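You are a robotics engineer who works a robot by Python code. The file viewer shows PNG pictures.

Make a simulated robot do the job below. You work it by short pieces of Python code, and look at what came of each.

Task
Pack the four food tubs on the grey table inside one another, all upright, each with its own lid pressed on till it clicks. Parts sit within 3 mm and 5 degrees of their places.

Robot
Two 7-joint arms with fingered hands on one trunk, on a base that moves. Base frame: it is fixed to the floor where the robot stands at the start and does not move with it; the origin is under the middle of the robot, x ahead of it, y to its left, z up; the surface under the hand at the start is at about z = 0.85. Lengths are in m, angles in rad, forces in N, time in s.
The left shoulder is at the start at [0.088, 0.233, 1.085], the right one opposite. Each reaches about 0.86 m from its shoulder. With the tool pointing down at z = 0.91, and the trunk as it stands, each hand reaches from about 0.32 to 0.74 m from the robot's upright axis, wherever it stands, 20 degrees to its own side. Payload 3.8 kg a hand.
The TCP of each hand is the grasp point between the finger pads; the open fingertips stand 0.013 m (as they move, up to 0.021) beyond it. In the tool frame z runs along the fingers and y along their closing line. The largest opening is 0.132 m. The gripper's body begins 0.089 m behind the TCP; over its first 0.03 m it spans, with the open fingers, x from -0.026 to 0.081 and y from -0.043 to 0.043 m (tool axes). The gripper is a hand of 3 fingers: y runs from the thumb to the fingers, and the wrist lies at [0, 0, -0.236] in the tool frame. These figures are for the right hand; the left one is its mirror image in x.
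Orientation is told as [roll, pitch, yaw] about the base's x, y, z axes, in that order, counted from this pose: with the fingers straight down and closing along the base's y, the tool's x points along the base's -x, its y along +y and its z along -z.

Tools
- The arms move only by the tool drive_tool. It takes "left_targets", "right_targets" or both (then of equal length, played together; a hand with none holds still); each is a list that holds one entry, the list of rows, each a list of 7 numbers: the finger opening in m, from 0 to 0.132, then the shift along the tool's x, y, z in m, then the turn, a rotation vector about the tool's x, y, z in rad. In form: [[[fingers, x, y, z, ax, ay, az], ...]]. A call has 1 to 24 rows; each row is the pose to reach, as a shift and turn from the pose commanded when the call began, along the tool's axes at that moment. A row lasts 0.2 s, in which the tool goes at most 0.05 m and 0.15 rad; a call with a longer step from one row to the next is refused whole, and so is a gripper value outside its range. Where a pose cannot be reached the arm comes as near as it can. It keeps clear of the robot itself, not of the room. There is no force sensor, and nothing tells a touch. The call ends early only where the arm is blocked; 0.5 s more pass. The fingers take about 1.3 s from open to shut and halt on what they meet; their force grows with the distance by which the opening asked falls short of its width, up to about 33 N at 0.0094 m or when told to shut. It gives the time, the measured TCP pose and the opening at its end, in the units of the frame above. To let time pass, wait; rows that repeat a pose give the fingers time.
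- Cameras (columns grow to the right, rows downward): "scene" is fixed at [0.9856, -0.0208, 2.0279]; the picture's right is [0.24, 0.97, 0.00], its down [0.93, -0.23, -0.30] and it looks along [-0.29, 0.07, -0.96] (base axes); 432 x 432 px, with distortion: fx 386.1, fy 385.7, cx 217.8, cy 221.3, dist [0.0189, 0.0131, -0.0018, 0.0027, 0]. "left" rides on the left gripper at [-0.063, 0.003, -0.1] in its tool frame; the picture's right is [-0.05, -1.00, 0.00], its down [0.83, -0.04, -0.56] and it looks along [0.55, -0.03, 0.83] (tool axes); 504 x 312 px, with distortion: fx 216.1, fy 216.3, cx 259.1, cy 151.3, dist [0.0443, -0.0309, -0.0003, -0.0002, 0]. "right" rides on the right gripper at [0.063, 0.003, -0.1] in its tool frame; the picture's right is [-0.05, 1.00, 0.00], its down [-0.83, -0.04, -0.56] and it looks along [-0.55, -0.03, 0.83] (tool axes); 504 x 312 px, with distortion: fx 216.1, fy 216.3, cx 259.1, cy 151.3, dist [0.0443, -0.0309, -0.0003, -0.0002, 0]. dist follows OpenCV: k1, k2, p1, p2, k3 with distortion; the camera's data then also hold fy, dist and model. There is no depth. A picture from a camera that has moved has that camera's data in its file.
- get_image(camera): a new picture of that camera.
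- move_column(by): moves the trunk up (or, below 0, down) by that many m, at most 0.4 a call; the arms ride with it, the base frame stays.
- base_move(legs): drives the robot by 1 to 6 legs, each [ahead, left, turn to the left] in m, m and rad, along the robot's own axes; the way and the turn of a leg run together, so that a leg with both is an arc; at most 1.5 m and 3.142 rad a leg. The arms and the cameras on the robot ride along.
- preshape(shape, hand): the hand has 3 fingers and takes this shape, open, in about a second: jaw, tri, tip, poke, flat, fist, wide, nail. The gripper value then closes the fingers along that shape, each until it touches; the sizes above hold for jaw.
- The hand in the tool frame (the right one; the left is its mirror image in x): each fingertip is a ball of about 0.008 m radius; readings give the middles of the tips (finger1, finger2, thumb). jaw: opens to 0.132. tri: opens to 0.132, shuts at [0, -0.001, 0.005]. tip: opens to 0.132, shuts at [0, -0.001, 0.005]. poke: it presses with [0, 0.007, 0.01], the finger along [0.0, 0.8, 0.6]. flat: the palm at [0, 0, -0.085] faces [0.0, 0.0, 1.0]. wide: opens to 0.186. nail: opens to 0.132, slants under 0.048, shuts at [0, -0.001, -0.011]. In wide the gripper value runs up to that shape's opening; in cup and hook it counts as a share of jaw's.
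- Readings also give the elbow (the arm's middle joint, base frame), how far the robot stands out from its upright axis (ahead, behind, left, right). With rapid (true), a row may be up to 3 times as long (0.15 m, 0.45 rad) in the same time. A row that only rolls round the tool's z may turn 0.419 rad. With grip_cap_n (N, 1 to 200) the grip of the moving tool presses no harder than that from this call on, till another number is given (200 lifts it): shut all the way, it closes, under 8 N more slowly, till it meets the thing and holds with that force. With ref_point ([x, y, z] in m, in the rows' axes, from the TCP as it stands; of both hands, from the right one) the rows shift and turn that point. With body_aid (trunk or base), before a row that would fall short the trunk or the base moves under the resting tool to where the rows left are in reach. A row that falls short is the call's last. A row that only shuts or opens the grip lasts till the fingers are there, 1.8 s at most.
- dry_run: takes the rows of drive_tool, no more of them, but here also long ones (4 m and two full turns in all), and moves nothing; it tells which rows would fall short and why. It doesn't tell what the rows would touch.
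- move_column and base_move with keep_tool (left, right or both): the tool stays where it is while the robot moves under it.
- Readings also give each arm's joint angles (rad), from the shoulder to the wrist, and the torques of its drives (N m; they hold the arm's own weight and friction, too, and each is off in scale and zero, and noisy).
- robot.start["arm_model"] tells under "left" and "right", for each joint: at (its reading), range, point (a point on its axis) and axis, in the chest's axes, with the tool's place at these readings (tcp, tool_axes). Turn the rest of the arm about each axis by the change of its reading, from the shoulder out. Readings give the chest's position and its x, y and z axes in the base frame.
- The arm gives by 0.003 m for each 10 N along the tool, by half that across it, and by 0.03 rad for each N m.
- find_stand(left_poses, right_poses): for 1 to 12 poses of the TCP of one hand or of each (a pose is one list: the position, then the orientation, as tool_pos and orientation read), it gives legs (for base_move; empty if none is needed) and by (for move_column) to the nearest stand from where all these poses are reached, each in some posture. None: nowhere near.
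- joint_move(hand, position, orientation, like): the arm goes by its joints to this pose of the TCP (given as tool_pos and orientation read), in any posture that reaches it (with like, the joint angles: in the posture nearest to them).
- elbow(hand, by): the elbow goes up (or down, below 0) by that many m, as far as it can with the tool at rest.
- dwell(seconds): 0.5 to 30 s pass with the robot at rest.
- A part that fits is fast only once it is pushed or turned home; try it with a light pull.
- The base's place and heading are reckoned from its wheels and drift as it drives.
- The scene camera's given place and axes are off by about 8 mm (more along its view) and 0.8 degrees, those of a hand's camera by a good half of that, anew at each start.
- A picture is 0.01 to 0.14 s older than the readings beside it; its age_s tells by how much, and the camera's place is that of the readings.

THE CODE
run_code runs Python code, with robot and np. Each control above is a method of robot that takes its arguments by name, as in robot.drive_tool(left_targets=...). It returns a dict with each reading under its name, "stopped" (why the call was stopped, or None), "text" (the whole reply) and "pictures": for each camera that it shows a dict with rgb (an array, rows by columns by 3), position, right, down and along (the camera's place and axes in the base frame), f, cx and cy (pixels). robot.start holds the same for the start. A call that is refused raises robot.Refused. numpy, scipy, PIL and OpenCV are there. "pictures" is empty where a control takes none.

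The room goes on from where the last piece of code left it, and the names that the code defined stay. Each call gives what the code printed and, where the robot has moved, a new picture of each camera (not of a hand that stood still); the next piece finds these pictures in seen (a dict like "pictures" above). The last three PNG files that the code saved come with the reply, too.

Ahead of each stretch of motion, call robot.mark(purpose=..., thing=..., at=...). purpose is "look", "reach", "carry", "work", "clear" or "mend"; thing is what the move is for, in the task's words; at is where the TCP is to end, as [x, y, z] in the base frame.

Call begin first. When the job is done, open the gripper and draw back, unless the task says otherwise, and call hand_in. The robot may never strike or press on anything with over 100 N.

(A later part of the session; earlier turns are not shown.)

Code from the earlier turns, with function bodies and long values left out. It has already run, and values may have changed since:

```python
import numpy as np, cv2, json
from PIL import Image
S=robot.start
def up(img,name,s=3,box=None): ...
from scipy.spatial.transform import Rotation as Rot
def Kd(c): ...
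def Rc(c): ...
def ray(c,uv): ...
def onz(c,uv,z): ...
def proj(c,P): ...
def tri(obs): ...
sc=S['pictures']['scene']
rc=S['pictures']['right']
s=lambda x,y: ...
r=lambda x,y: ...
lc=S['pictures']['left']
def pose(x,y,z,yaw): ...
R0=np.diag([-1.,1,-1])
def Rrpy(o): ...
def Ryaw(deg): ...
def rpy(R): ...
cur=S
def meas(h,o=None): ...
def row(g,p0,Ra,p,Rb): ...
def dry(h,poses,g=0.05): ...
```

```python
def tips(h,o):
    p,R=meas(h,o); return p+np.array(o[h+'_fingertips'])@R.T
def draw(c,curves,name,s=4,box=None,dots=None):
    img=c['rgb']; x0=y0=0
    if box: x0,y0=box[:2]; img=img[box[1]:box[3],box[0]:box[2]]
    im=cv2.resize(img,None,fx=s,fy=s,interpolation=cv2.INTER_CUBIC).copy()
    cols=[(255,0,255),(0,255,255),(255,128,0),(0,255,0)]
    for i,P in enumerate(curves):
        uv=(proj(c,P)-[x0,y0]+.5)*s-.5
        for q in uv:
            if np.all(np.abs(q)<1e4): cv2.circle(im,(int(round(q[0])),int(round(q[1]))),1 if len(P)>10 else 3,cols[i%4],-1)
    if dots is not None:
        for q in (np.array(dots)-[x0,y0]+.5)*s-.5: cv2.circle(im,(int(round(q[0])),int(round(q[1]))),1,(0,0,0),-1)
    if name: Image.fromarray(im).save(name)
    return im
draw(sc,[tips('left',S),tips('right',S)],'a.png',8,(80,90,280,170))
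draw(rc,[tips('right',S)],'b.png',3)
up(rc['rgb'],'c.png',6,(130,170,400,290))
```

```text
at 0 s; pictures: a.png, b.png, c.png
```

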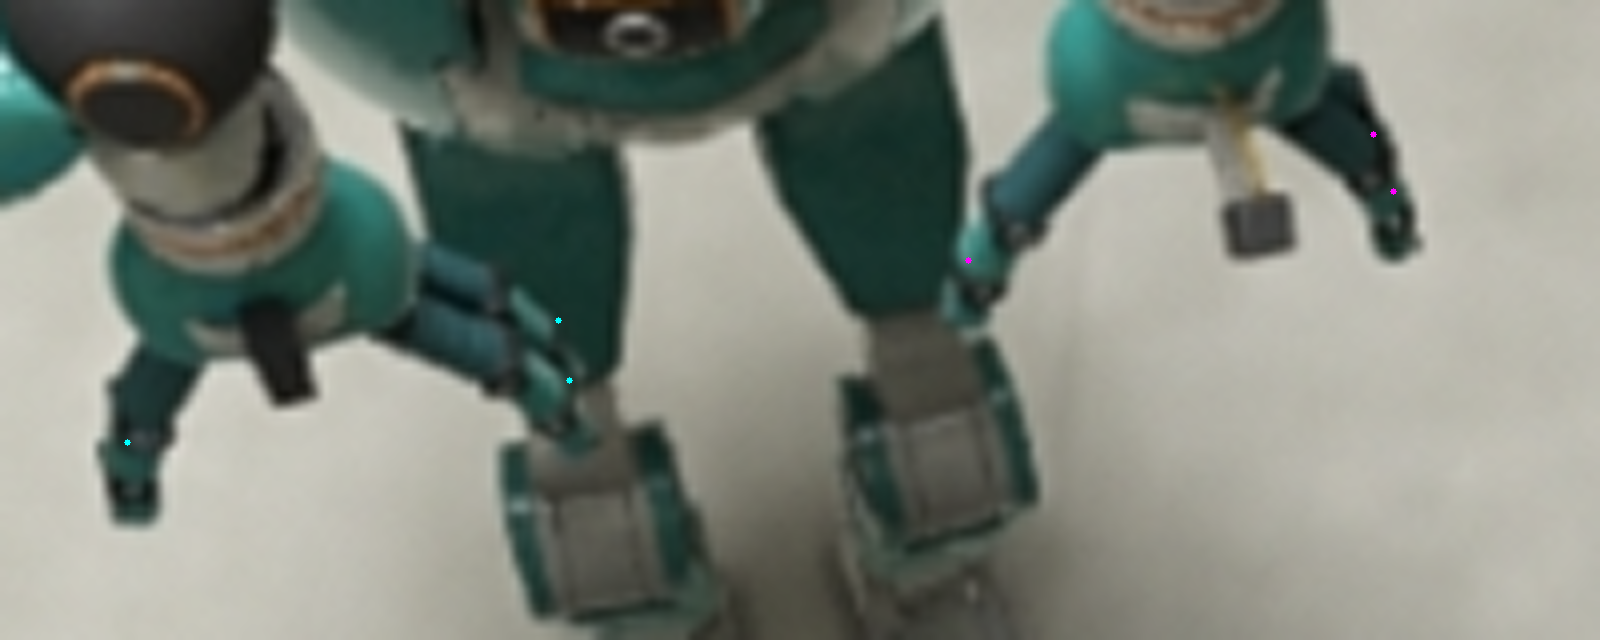

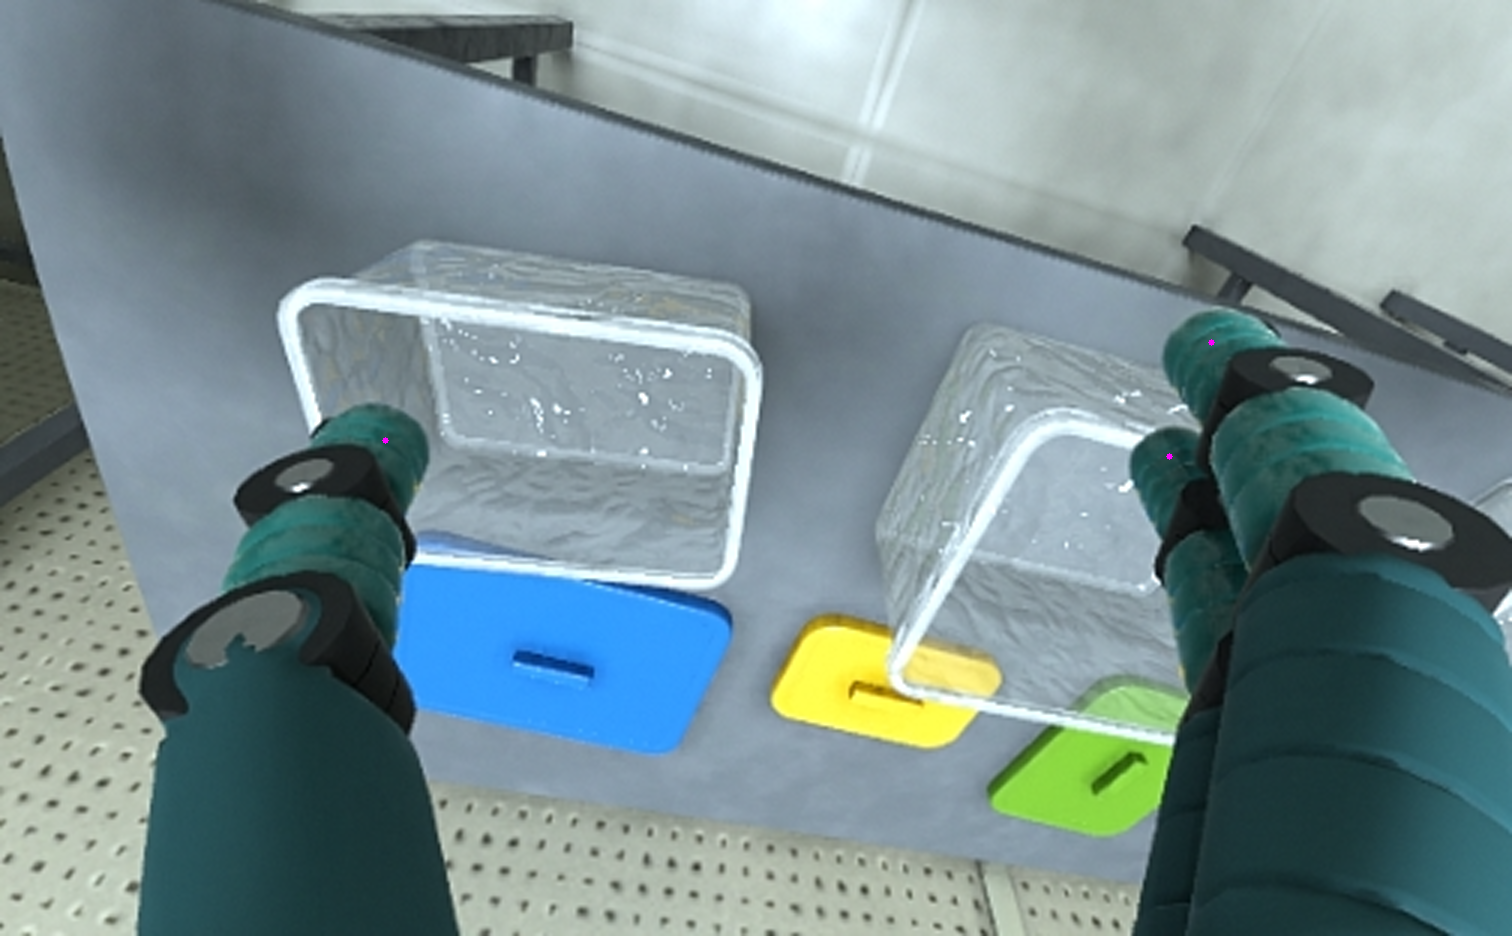

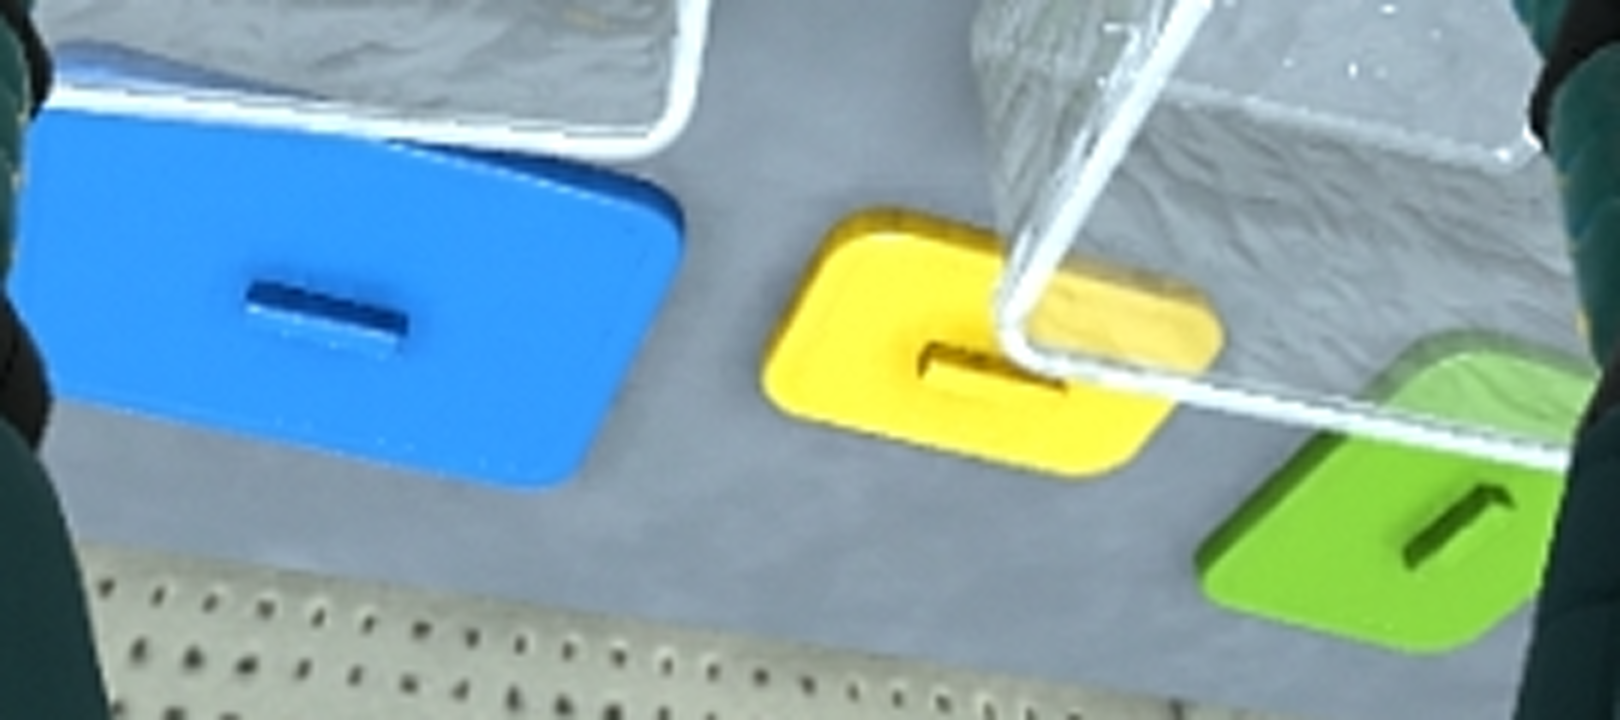

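```python
src=r'''
from scipy.ndimage import map_coordinates, gaussian_filter1d
from scipy.spatial import ConvexHull
PAR={};PRI={}
def addp(n,v,sig,mu=None):
    v=np.array(v,float).ravel(); PAR[n]=v.copy(); PRI[n]=(v.copy() if mu is None else np.array(mu,float),np.broadcast_to(np.array(sig,float),v.shape).copy())
def rz(a): c,s_=np.cos(a),np.sin(a); return np.array([[c,-s_,0],[s_,c,0],[0,0,1.]])
def rv(v): return cv2.Rodrigues(np.array(v,float))[0]
NS=(14,10,5)
def rr(L,W,r_):
    # rounded rectangle, long side along x; points and outward normals
    a,b=L/2-r_,W/2-r_; P=[];N=[]
    for k in range(4):
        n=NS[k%2]; t=(np.arange(n)+.5)/n*2-1; th=-np.pi/2+k*np.pi/2; nn=np.array([np.cos(th),np.sin(th)]); tt=np.array([-nn[1],nn[0]])
        hl,ds=(a,W/2) if k%2==0 else (b,L/2)
        P.append(nn*ds+np.outer(t*hl,tt)); N.append(np.tile(nn,(n,1)))
        cc=nn*(ds-r_)+tt*hl; an=th+(np.arange(NS[2])+.5)/NS[2]*np.pi/2; m=np.c_[np.cos(an),np.sin(an)]
        P.append(cc+r_*m); N.append(m)
    P=np.vstack(P);N=np.vstack(N); z=np.zeros((len(P),1)); return np.c_[P,z],np.c_[N,z]
VIEWS={}
def addview(name,c,cam,stand,o=None):
    VIEWS[name]=dict(c=c,cam=cam,stand=stand,R=Rc(c),p=np.array(c['position'],float),o=o,img=c['rgb'].astype(np.float32))
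    if cam!='scene': addp('n_'+name,np.zeros(6),[.0005]*3+[.0015]*3)
STC={0:np.zeros(3)}
def st(k,P):
    if k==0: return np.eye(3),np.zeros(3)
    d_=P['st%d'%k]; R=rz(d_[2]); return R,STC[k]-R@STC[k]+np.array([d_[0],d_[1],0])
def camof(name,P=None):
    P=P or PAR; V=VIEWS[name]; e=P['cam_'+V['cam']]; R=V['R']; p=V['p']
    if V['cam']!='scene':
        n=P['n_'+name]; p=p+n[:3]; R=rv(n[3:])@R
    p=p+R@e[:3]; R=R@rv(e[3:])
    if V['cam']!='scene':
        Rs,ts=st(V['stand'],P); p=Rs@p+ts; R=Rs@R
    c=dict(V['c']); c.update(position=p,right=R[:,0],down=R[:,1],along=R[:,2],R=R); return c
def toolof(name,P=None):
    # true (world) tool pose at a hand picture
    P=P or PAR; V=VIEWS[name]; p,R=meas(V['cam'],V['o']); n=P['n_'+name]
    Rn=rv(n[3:]); p=V['p']+n[:3]+Rn@(p-V['p']); R=Rn@R
    Rs,ts=st(V['stand'],P); return Rs@p+ts,Rs@R
def fproj(c,X):
    q=(X-c['position'])@c['R']; z=np.maximum(q[:,2],1e-3); x=q[:,0]/z; y=q[:,1]/z; k1,k2,p1,p2,k3=c['dist']; r2=np.minimum(x*x+y*y,2.4)
    f=1+k1*r2+k2*r2**2
    return np.c_[c['f']*(x*f+2*p1*x*y+p2*(r2+2*x*x))+c['cx'],c['fy']*(y*f+p1*(r2+2*y*y)+2*p2*x*y)+c['cy']]
def frame(ps,P):
    # pose spec -> origin, R
    if ps[0]=='tab':
        v=P[ps[1]]; return np.array([v[0],v[1],P['tz'][0]]),rz(v[2])
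    if ps[0]=='free':
        v=P[ps[1]]; return v[:3],rv([v[4],v[5],0])@rz(v[3])
    if ps[0]=='hand':
        p,R=toolof(ps[2],P); v=P[ps[1]]; return p+R@v[:3],R@R0@rv([v[4],v[5],0])@rz(v[3])
def curve(kind,obj,ps,P,c):
    if kind=='table':
        t=P['table']; R=rz(t[0]); z=P['tz'][0]; X=[];T=[]
        for (a,b) in [((t[1],t[3]),(t[2],t[3])),((t[2],t[3]),(t[2],t[4])),((t[2],t[4]),(t[1],t[4])),((t[1],t[4]),(t[1],t[3]))]:
            a=np.array(a+(z,));b=np.array(b+(z,)); w=(np.arange(40)+.5)/40; X.append(a+np.outer(w,b-a)); T.append(np.tile((b-a)/np.linalg.norm(b-a),(40,1)))
        X=np.vstack(X)@R.T;T=np.vstack(T)@R.T; return X,np.cross(T,[0,0,1.])
    o,R=frame(ps,P)
    if kind=='rim':
        L,W,r_,H=P['dim'+obj]; X,N=rr(L,W,r_); X[:,2]=H
    elif kind=='lid':
        L,W,r_,H=P['dim'+obj]; X,N=rr(L,W,r_); cl=R.T@(c['position']-o)
        X[:,2]=np.where(((cl-X)*N).sum(1)>0,0,H)
    elif kind=='lidtop':
        L,W,r_,H=P['dim'+obj]; X,N=rr(L,W,r_); X[:,2]=H
    return o+X@R.T,N@R.T
COL={'red':[1,-.5,-.5],'yellow':[.6,.4,-1],'green':[0.05,.8,-.85],'blue':[-1,.05,.95]}
OBS={}
def extract(view,kind,obj,ps,rad=4,skip=None):
    c=camof(view); X,N=curve(kind,obj,ps,PAR,c); img=VIEWS[view]['img']; Hh,Ww=img.shape[:2]
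    uv=fproj(c,X); T=np.cross([0,0,1.],N); t=fproj(c,X+1e-4*T)-uv; t/=np.linalg.norm(t,axis=1,keepdims=True)+1e-12
    n=np.c_[t[:,1],-t[:,0]]; sg=np.sign(((fproj(c,X+1e-4*N)-uv)*n).sum(1)); n*=sg[:,None]
    q=(X-c['position'])@c['R']; out=[]
    for i in range(len(X)):
        if q[i,2]<.03 or (q[i,0]**2+q[i,1]**2)/q[i,2]**2>2.2: continue
        if skip is not None and skip(uv[i],i): continue
        wpx=abs((fproj(c,X[i:i+1]+.003*N[i])[0]-uv[i])@n[i]); wpx=max(wpx,c['f']*.002/np.linalg.norm(q[i]))
        ext=rad+3.5+(wpx if kind=='rim' else 0); d_=np.arange(-ext,ext+.01,.25)
        pts=uv[i]+d_[:,None,None]*n[i]+np.array([-1,0,1.])[None,:,None]*t[i]
        if pts[...,0].min()<0 or pts[...,1].min()<0 or pts[...,0].max()>Ww-1 or pts[...,1].max()>Hh-1: continue
        pr=np.stack([map_coordinates(img[...,k],[pts[...,1],pts[...,0]],order=1).mean(1) for k in range(3)],1)
        lum=pr.mean(1); ch=pr-lum[:,None]; inn=np.abs(d_)<=rad
        teal=((pr[:,1]-pr[:,0])>np.maximum(14,.22*pr[:,1]))&(np.abs(pr[:,1]-pr[:,2])<.33*pr[:,1])
        if kind=='lid':
            v=np.array(COL[obj]);v/=np.linalg.norm(v); a=ch@v; g=-gaussian_filter1d(a,3,order=1); j=np.argmax(np.where(inn,g,-1e9))
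            if j<10 or j>len(d_)-11: continue
            hi=a[j-9:j-6].mean(); lo=a[j+7:j+10].mean()
            if hi-lo<22 or abs(lo)>22 or lum[j+9]<45 or teal[j+6:j+10].any(): continue
            if hi<.85*np.linalg.norm(ch[j-8]): continue
            m=(hi+lo)/2; k=[k for k in range(j-6,j+6) if a[k]>=m>a[k+1]]
            if not k: continue
            k=k[0]; e=d_[k]+.25*(a[k]-m)/(a[k]-a[k+1])
        elif kind=='rim':
            a=pr.min(1); sm=gaussian_filter1d(a,max(2,wpx*2.4)); j=np.argmax(np.where(inn,sm,-1e9)); w=int((wpx+2.5)*4)
            if j-w<0 or j+w>=len(d_): continue
            if teal[j-w:j+w].any() or np.linalg.norm(ch[j-w:j+w],axis=1).max()>40: continue
            seg=a[j-w:j+w+1]; pk=np.percentile(seg,88); l0=np.median(seg[:4]); l1=np.median(seg[-4:])
            if pk-max(l0,l1)<25 or min(l0,l1)<45: continue
            m0=(pk+l0)/2;m1=(pk+l1)/2; k0=np.argmax(seg>m0); k1=len(seg)-1-np.argmax(seg[::-1]>m1)
            if k0<1 or k1>=len(seg)-1: continue
            e0=k0-(seg[k0]-m0)/(seg[k0]-seg[k0-1]); e1=k1+(seg[k1]-m1)/(seg[k1]-seg[k1+1]); e=d_[j-w]+.25*(e0+e1)/2
        elif kind=='table':
            if teal.any() or np.linalg.norm(ch,axis=1).max()>32: continue
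            if ((c['position']-X[i])@N[i])>-0.02: continue
            g=gaussian_filter1d(lum,3,order=1); j=np.argmax(np.where(inn,g,-1e9))
            if g[j]<2.0 or j<1 or j>len(d_)-2 or not inn[j-1] or not inn[j+1] or lum[j-8]<45 or lum[j-8]>175: continue
            e=d_[j]+.25*.5*(g[j-1]-g[j+1])/(g[j-1]-2*g[j]+g[j+1])
        out.append((i,*(uv[i]+e*n[i]),*n[i]))
    out=np.array(out).reshape(-1,5)
    OBS[(view,kind,obj)]=dict(ps=ps,i=out[:,0].astype(int),uv=out[:,1:3],n=out[:,3:5],skip=skip)
    return len(out)
PTS=[]  # (view, fn(P)->xyz, uv, sigma)
SIG={'lid':.5,'rim':.5,'table':.7}
def obsres(key,P,cc=None):
    view,kind,obj=key; O=OBS[key]
    if len(O['i'])==0: return np.zeros(0)
    c=cc or camof(view,P); X,_=curve(kind,obj,O['ps'],P,c)
    return ((fproj(c,X[O['i']])-O['uv'])*O['n']).sum(1)
class Spy(dict):
    def __init__(s_,d_): dict.__init__(s_,d_); s_.used=set()
    def __getitem__(s_,k): s_.used.add(k); return dict.__getitem__(s_,k)
def solve(free=None,iters=6,keys=None):
    names=[n for n in PAR if free is None or n in free]; off={};k=0
    for n in names: off[n]=k;k+=len(PAR[n])
    blocks=[(lambda P,key=key: obsres(key,P)/SIG[key[1]],True) for key in (keys or OBS) if len(OBS[key]['i'])]
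    for (view,fn,uv,sg) in PTS:
        blocks.append((lambda P,view=view,fn=fn,uv=uv,sg=sg: ((fproj(camof(view,P),np.atleast_2d(fn(P)))-uv)/sg).ravel(),True))
    for fn in EXTRA: blocks.append((fn,False))
    for it in range(iters):
        Hs=np.zeros((k,k));g=np.zeros(k)
        for n in names:
            mu,sg=PRI[n]; ix=np.arange(off[n],off[n]+len(mu)); Hs[ix,ix]+=1/sg**2; g[ix]+=(PAR[n]-mu)/sg**2
        for fn,rob in blocks:
            P=Spy(PAR); r0=fn(P); us=[n for n in P.used if n in off]
            if not us: continue
            J=[];ix=[]
            for n in us:
                for j in range(len(PAR[n])):
                    Q=dict(PAR); Q[n]=PAR[n].copy(); Q[n][j]+=1e-6; dd=(fn(Q)-r0)/1e-6; dd[np.abs(dd)>1e5]=0; J.append(dd); ix.append(off[n]+j)
            J=np.array(J).T; w=1/(1+(r0/1.5)**2) if rob else np.ones(len(r0))
            if rob and len(r0)>20: w=w*20/len(r0)
            Hs[np.ix_(ix,ix)]+=J.T@(J*w[:,None]); g[ix]+=J.T@(w*r0)
        dx=-np.linalg.solve(Hs,g)
        for n in names: PAR[n]=PAR[n]+dx[off[n]:off[n]+len(PAR[n])]
    C=np.linalg.inv(Hs); SD.update({n:np.sqrt(np.diag(C)[off[n]:off[n]+len(PAR[n])]) for n in names})
SD={};EXTRA=[]
def reextract(rad=2.5,views=None):
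    for key in list(OBS):
        if views is None or key[0] in views: extract(*key,OBS[key]['ps'],rad,OBS[key]['skip'])
def report(views=None):
    for key in OBS:
        if views and key[0] not in views: continue
        r_=obsres(key,PAR)
        if len(r_): print(key,len(r_),'mean %.2f mad %.2f'%(np.median(r_),np.median(np.abs(r_))))
def show(view,name,s=3,box=None):
    c=camof(view); ks=[k for k in OBS if k[0]==view]
    return draw(c,[curve(k[1],k[2],OBS[k]['ps'],PAR,c)[0] for k in ks],name,s,box,np.vstack([OBS[k]['uv'] for k in ks]))
def pp(*names):
    for n in (names or [n for n in PAR if not n.startswith('n_')]): print(n,PAR[n],'+-',SD.get(n))
'''
open('fit.py','w').write(src); exec(src)
addp('cam_scene',np.zeros(6),[.008,.008,.012,.014,.014,.014])
for h in('left','right'): addp('cam_'+h,np.zeros(6),[.004]*3+[.008]*3)
addview('s0',sc,'scene',0); addview('r0',rc,'right',0,S); addview('l0',lc,'left',0,S)
addp('tz',[.85],.01)
t8=lambda x,y:np.array([(x+.5)/8-.5+80,(y+.5)/8-.5+90])
TL,TR=tips('left',S),tips('right',S)
PTS+=[('s0',lambda P:TR[2],t8(133,503),1.),('s0',lambda P:TR[1],t8(578,437),1.),('s0',lambda P:TL[2],t8(965,308),1.),('s0',lambda P:TL[0],t8(1396,243),1.)]
solve(['cam_scene']); c=camof('s0')
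def init(pts,z):
    Pn=onz(c,[s(*p) for p in pts],z); e=np.roll(Pn,-1,0)-Pn; l=np.linalg.norm(e,axis=1)
    return Pn.mean(0),(l[0]+l[2])/2,(l[1]+l[3])/2,np.arctan2(*(e[0]-e[2])[[1,0]])
for n,pts,z in [('blue',[(290,440),(585,487),(527,750),(212,693)],.86),('yellow',[(652,475),(870,497),(850,665),(622,637)],.86),('green',[(1180,527),(1145,817),(932,785),(980,498)],.86),('red',[(1382,452),(1562,485),(1552,597),(1365,560)],.86),
 ('A',[(680,116),(988,134),(973,368),(655,350)],.97),('B',[(287,152),(545,138),(543,320),(279,335)],.945),('C',[(1183,175),(1382,252),(1335,380),(1135,297)],.92),('D',[(1355,742),(1533,740),(1548,852),(1365,853)],.895)]:
    m,L,W,a=init(pts,z); addp('p'+n,[m[0],m[1],a],[.05,.05,.2])
    if len(n)>1: addp('dim'+n,[L,W,.024,.012],[.02,.02,.005,.004])
    else: addp('dim'+n,[L-.004,W-.004,.016,z-.85],[.02,.02,.005,.02])
T=onz(c,[s(130,101),s(1583,205),s(1641,1008),s(0,868)],0.85); a=np.arctan2(*(T[1]-T[0])[[1,0]])-np.pi/2; Q=T@rz(a)
addp('table',[a,Q[0,0],Q[2,0],Q[0,1],Q[1,1]],[.05]*5)
LIDS=['red','yellow','green','blue'];TUBS='DCBA'
for n in LIDS: extract('s0','lid',n,('tab','p'+n))
for n in TUBS: extract('s0','rim',n,('tab','p'+n))
extract('s0','table','',None)
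solve([n for n in PAR if n[0] in 'pd' or n=='table']); reextract(); solve([n for n in PAR if n[0] in 'pd' or n=='table'])
for n in ['blue','yellow','green']: extract('r0','lid',n,('tab','p'+n),5)
for n in 'AB': extract('r0','rim',n,('tab','p'+n),6)
extract('r0','table','',None,6);extract('l0','table','',None,6)
solve(iters=10); reextract(3); solve(); reextract(2.5); solve(); report(); pp()
show('s0','a.png',4,(0,150,432,420));show('r0','b.png');show('l0','c.png');
```

```text
('s0', 'lid', 'red') 68 mean -0.01 mad 0.05
('s0', 'lid', 'yellow') 68 mean -0.05 mad 0.08
('s0', 'lid', 'green') 68 mean -0.03 mad 0.06
('s0', 'lid', 'blue') 68 mean -0.02 mad 0.06
('s0', 'rim', 'D') 68 mean 0.01 mad 0.05
('s0', 'rim', 'C') 66 mean -0.02 mad 0.06
('s0', 'rim', 'B') 68 mean 0.02 mad 0.10
('s0', 'rim', 'A') 68 mean 0.05 mad 0.11
('s0', 'table', '') 70 mean 0.00 mad 0.09
('r0', 'lid', 'blue') 4 mean 0.98 mad 1.45
('r0', 'lid', 'yellow') 62 mean 0.03 mad 0.14
('r0', 'lid', 'green') 44 mean 0.04 mad 0.19
('r0', 'rim', 'A') 17 mean 0.00 mad 0.11
('r0', 'rim', 'B') 38 mean -0.00 mad 0.12
('r0', 'table', '') 7 mean 0.08 mad 0.22
cam_scene [-0.0005 -0.0012 -0.0015  0.0145 -0.002   0.0076] +- [0.0054 0.0056 0.0067 0.005  0.0047 0.005 ]
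cam_left [0. 0. 0. 0. 0. 0.] +- [0.004 0.004 0.004 0.008 0.008 0.008]
cam_right [ 0.0009 -0.0009  0.0018 -0.0016  0.0005 -0.0011] +- [0.0019 0.0035 0.0021 0.0039 0.0036 0.0047]
tz [0.8563] +- [0.0047]
pblue [ 0.7573 -0.3328  1.1582] +- [0.0032 0.0034 0.0086]
dimblue [0.2358 0.1881 0.0262 0.0127] +- [0.0026 0.0017 0.0023 0.0037]
pyellow [ 0.807  -0.0777  1.1742] +- [0.003  0.0026 0.0102]
dimyellow [0.1676 0.1183 0.0272 0.0088] +- [0.0015 0.0012 0.0018 0.0009]
pgreen [ 0.9251  0.1297 -0.4366] +- [0.0037 0.0033 0.0092]
dimgreen [0.202  0.1533 0.027  0.0095] +- [0.0019 0.0015 0.002  0.0011]
pred [0.908  0.4521 1.0842] +- [0.0043 0.005  0.0188]
dimred [0.13   0.0786 0.0258 0.0114] +- [0.0021 0.0016 0.0024 0.0037]
pA [0.6064 0.0348 1.2454] +- [0.0022 0.0018 0.0071]
dimA [0.2223 0.1727 0.0169 0.1193] +- [0.0018 0.0014 0.0013 0.0016]
pB [ 0.5159 -0.2582  1.3761] +- [0.0025 0.0023 0.0068]
dimB [0.1873 0.1363 0.0182 0.093 ] +- [0.0016 0.0012 0.001  0.0015]
pC [0.6986 0.3463 0.9008] +- [0.0059 0.0074 0.0135]
dimC [0.1505 0.1004 0.0182 0.0696] +- [0.0031 0.0022 0.0024 0.0194]
pD [1.085  0.3579 1.3319] +- [0.0053 0.0082 0.0158]
dimD [0.1153 0.065  0.0181 0.0447] +- [0.0024 0.0015 0.0021 0.0197]
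table [-0.3308  0.4428  1.0545 -0.3643  0.8304] +- [0.0055 0.0027 0.0053 0.0051 0.0059]
at 0 s; pictures: a.png, b.png, c.png
```

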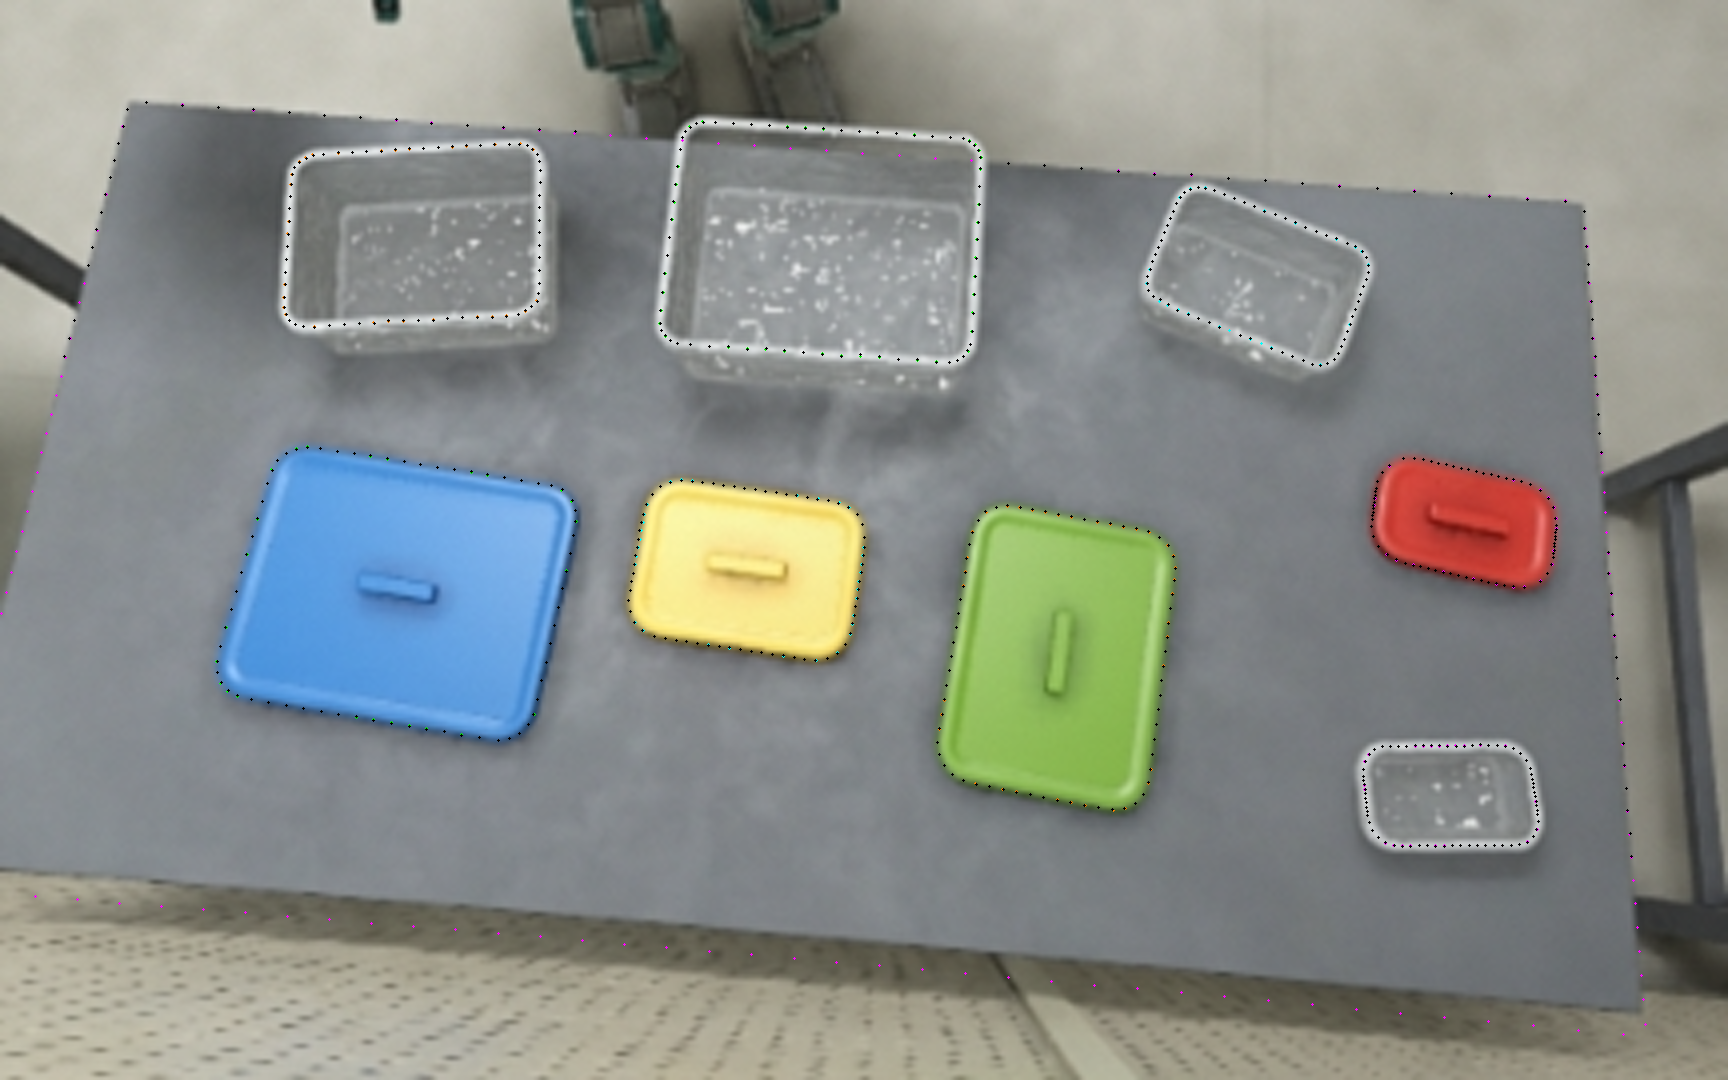

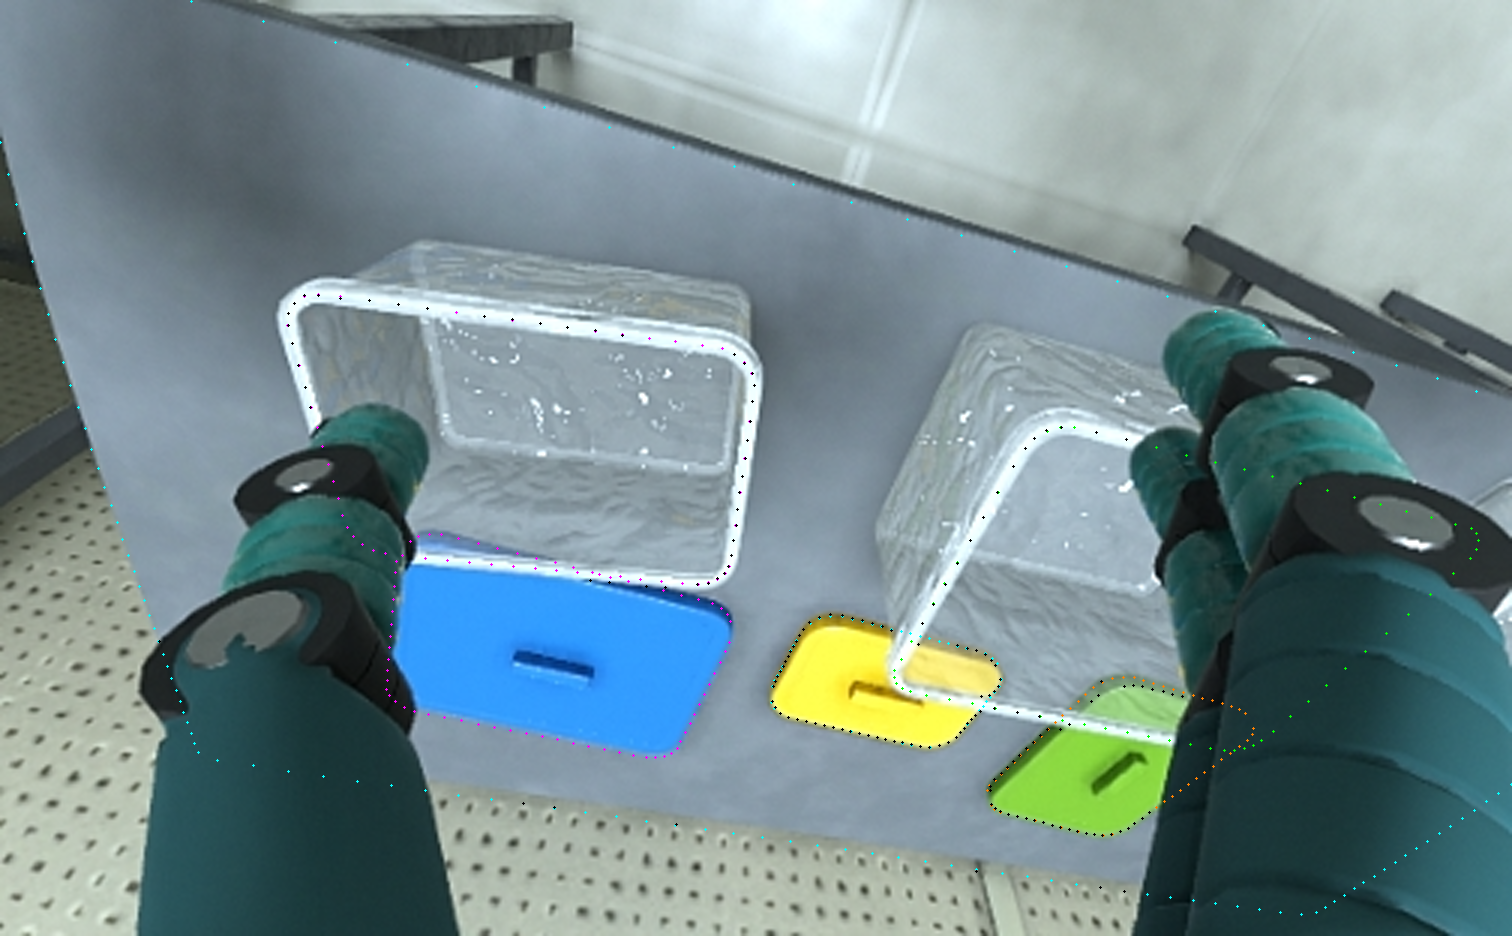

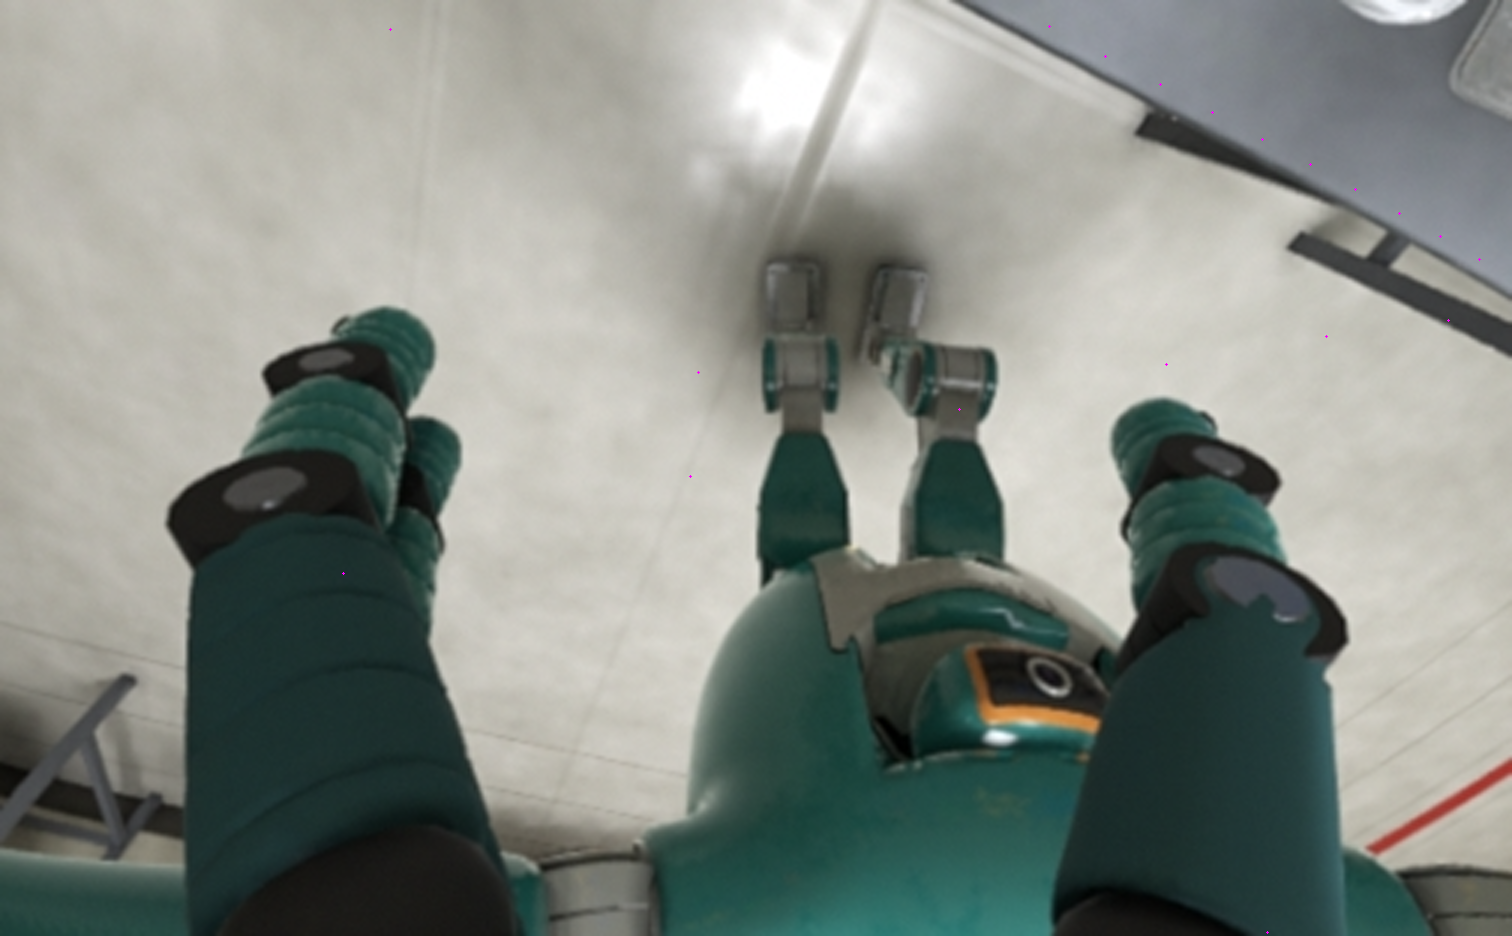

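```python
del OBS[('r0','table','')],OBS[('l0','table','')]
def wb(view,box):
    m=VIEWS[view]['c']['rgb'][box[1]:box[3],box[0]:box[2]].reshape(-1,3).mean(0); return m.mean()/m
WB={'scene':wb('s0',(100,355,300,368)),'right':wb('r0',(255,80,300,100)),'left':wb('l0',(420,15,470,45))}
print(WB)
_addview=addview
def addview(name,c,cam,stand,o=None):
    _addview(name,c,cam,stand,o); VIEWS[name]['img']=VIEWS[name]['img']*WB[cam].astype(np.float32)
for v in VIEWS.values(): v['img']=v['c']['rgb'].astype(np.float32)*WB[v['cam']].astype(np.float32)
reextract(); solve(); reextract(); solve(); pp('tz','table','cam_scene','cam_right')
th=PAR['table'][0]
for n in LIDS+list(TUBS): print(n,(np.r_[PAR['p'+n][:2],0]@rz(th))[:2]-[.233,.44],np.degrees(PAR['p'+n][2]-th))
goal=(rz(th)@[PAR['table'][1]-.21,.44,0])[:2]
V=np.array([[np.sin(th),-(1-np.cos(th))],[1-np.cos(th),np.sin(th)]])/th
leg=np.linalg.solve(V,goal); print(goal,leg)
robot.mark(purpose='reach',thing='red lid',at=[.908,.452,.88])
cur=robot.base_move(legs=[[float(leg[0]),float(leg[1]),float(th)]]); print(cur['text'])
```

```text
{'scene': array([1.0349, 0.9976, 0.9696]), 'right': array([1.126 , 0.9896, 0.908 ]), 'left': array([1.0402, 1.0042, 0.959 ])}
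tz [0.8551] +- [0.0047]
table [-0.3308  0.4419  1.0411 -0.3656  0.8307] +- [0.0055 0.0027 0.0048 0.0051 0.0059]
cam_scene [-0.0002 -0.0003 -0.0013  0.0155 -0.0024  0.0075] +- [0.0054 0.0055 0.0067 0.0049 0.0046 0.005 ]
cam_right [ 0.0011 -0.0006  0.002   0.0001 -0.0001 -0.0009] +- [0.0019 0.0035 0.0021 0.0041 0.0038 0.0049]
red [0.4782 0.2829] 81.05733424377347
yellow [ 0.5552 -0.2514] 86.35510806312485
green [ 0.5992 -0.0167] -6.140208428338328
blue [ 0.5907 -0.5095] 85.26658793729135
D [0.6766 0.2512] 95.27201864926802
C [0.3145 0.1146] 70.55364889617977
B [ 0.3387 -0.5167] 97.6277612405232
A [ 0.3291 -0.2103] 90.29509706474259
[0.3623 0.3408] [0.3026 0.3976]
t: 4.4
left_tool_pos: [0.7991, 0.339, 1.0964]
left_orientation: [-0.001, 0.0, -0.332]
left_finger_gap: 0.1316
left_shape: jaw
left_fingertips: [[-0.0112, 0.0741, 0.0048], [0.0124, 0.0737, 0.0052], [-0.0012, -0.0748, 0.0046]]
left_joint angles: [2.197, 1.14, -0.906, 1.862, -1.079, 2.011, -0.178]
left_joint torques: [12.76, 2.85, 5.26, 0.19, -0.17, 0.02, 0.13]
left_elbow: [0.8125, 0.6016, 1.194]
right_tool_pos: [0.7049, 0.0627, 1.0974]
right_orientation: [0.0, -0.002, -0.335]
right_finger_gap: 0.1321
right_shape: jaw
right_fingertips: [[0.0119, 0.0744, 0.0051], [-0.0118, 0.0738, 0.0048], [0.0006, -0.0752, 0.0036]]
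right_joint angles: [2.201, 1.119, -0.908, 1.85, 2.054, -2.011, -0.171]
right_joint torques: [13.06, 3.46, 4.46, -1.5, 0.17, -0.3, -0.07]
right_elbow: [0.5555, -0.1546, 1.1926]
trunk travel left (down, up): [-0.375, 0.107]
robot x, y, heading: [0.3561, 0.3333, -0.331]
stands out: [0.501, 0.28, 0.475, 0.469]
chest position: [0.3986, 0.3204, 1.0732]
chest axes: [[0.8442, -0.2908, -0.4504], [0.3256, 0.9455, -0.0002], [0.4259, -0.1465, 0.8928]]
at 4 s; pictures: scene, right, left
```

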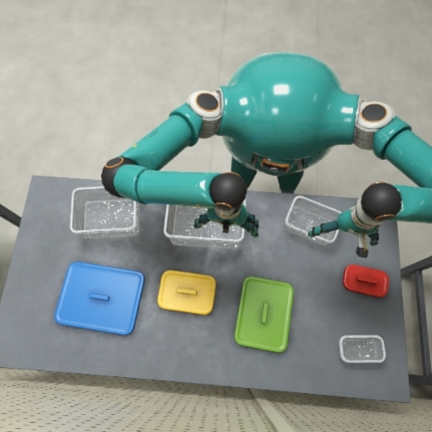

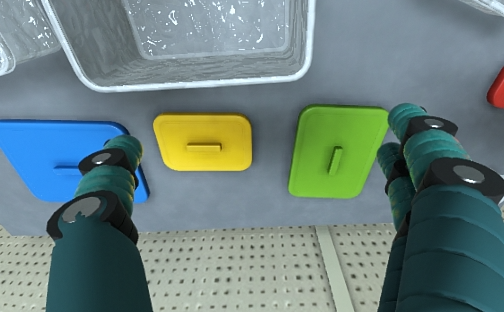

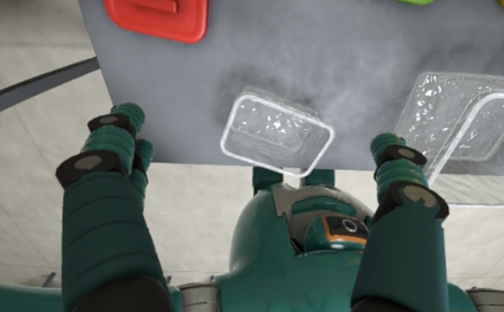

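```python
STC[1]=np.array([.36,.335,0]); addp('st1',np.zeros(3),[.015,.015,.015])
PS={n:('tab','p'+n) for n in LIDS+list(TUBS)}
def see(view,objs,rad=5):
    for n in objs: extract(view,'lid' if len(n)>1 else 'rim',n,PS[n],rad)
addview('r1',seen['right'],'right',1,cur); addview('l1',seen['left'],'left',1,cur)
see('r1',['blue','yellow','green','red','A'],6); see('l1',['red','C','A'],6)
solve(['st1'],10); reextract(4,['r1','l1']); solve(); reextract(); solve(); report(['r1','l1']); pp()
show('r1','a.png');show('l1','b.png'); up(seen['right']['rgb'],'c.png',7,(145,95,395,205))
```

```text
('r1', 'lid', 'blue') 38 mean 0.04 mad 0.10
('r1', 'lid', 'yellow') 60 mean 0.08 mad 0.11
('r1', 'lid', 'green') 63 mean 0.04 mad 0.07
('r1', 'lid', 'red') 13 mean -0.06 mad 0.07
('r1', 'rim', 'A') 31 mean 0.01 mad 0.08
('l1', 'lid', 'red') 34 mean 0.02 mad 0.04
('l1', 'rim', 'C') 60 mean -0.00 mad 0.07
('l1', 'rim', 'A') 15 mean 0.02 mad 0.11
cam_scene [ 0.0025 -0.0002  0.0029  0.0165 -0.0054  0.0076] +- [0.0046 0.0048 0.0061 0.0042 0.0037 0.0043]
cam_left [-0.0007 -0.0008 -0.005  -0.003   0.0024  0.0001] +- [0.0025 0.0018 0.0027 0.0044 0.0053 0.0043]
cam_right [ 0.     -0.0038  0.0029  0.0033  0.0012 -0.0001] +- [0.0018 0.0027 0.0018 0.0026 0.0029 0.0039]
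tz [0.8502] +- [0.0038]
pblue [ 0.7538 -0.3342  1.1576] +- [0.0028 0.003  0.0058]
dimblue [0.2388 0.1894 0.0268 0.0095] +- [0.0019 0.0015 0.0015 0.001 ]
pyellow [ 0.8042 -0.0782  1.176 ] +- [0.0026 0.0023 0.008 ]
dimyellow [0.1667 0.1168 0.0267 0.0096] +- [0.0013 0.0011 0.0013 0.0008]
pgreen [ 0.9224  0.1301 -0.4384] +- [0.0033 0.0029 0.0066]
dimgreen [0.2018 0.1521 0.0254 0.0095] +- [0.0016 0.0013 0.0014 0.0009]
pred [0.9047 0.4523 1.087 ] +- [0.0037 0.0043 0.0085]
dimred [0.1299 0.0786 0.026  0.0106] +- [0.0018 0.0012 0.0011 0.0026]
pA [0.6038 0.0345 1.2444] +- [0.0019 0.0016 0.005 ]
dimA [0.223  0.1723 0.0181 0.1213] +- [0.0015 0.0012 0.0007 0.0012]
pB [ 0.513  -0.2591  1.3725] +- [0.0021 0.0022 0.0063]
dimB [0.1878 0.1365 0.0184 0.095 ] +- [0.0014 0.0011 0.001  0.0012]
pC [0.6948 0.3472 0.9009] +- [0.0027 0.0031 0.0074]
dimC [0.1509 0.1007 0.0185 0.068 ] +- [0.0013 0.001  0.0012 0.0019]
pD [1.0821 0.3581 1.3328] +- [0.0047 0.0078 0.0156]
dimD [0.1152 0.065  0.0181 0.0447] +- [0.0024 0.0015 0.0021 0.0197]
table [-0.3309  0.4392  1.0392 -0.3685  0.8293] +- [0.0049 0.0023 0.0045 0.0046 0.0053]
st1 [ 0.0048  0.0053 -0.0042] +- [0.0027 0.0023 0.0026]
at 4 s; pictures: a.png, b.png, c.png
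```

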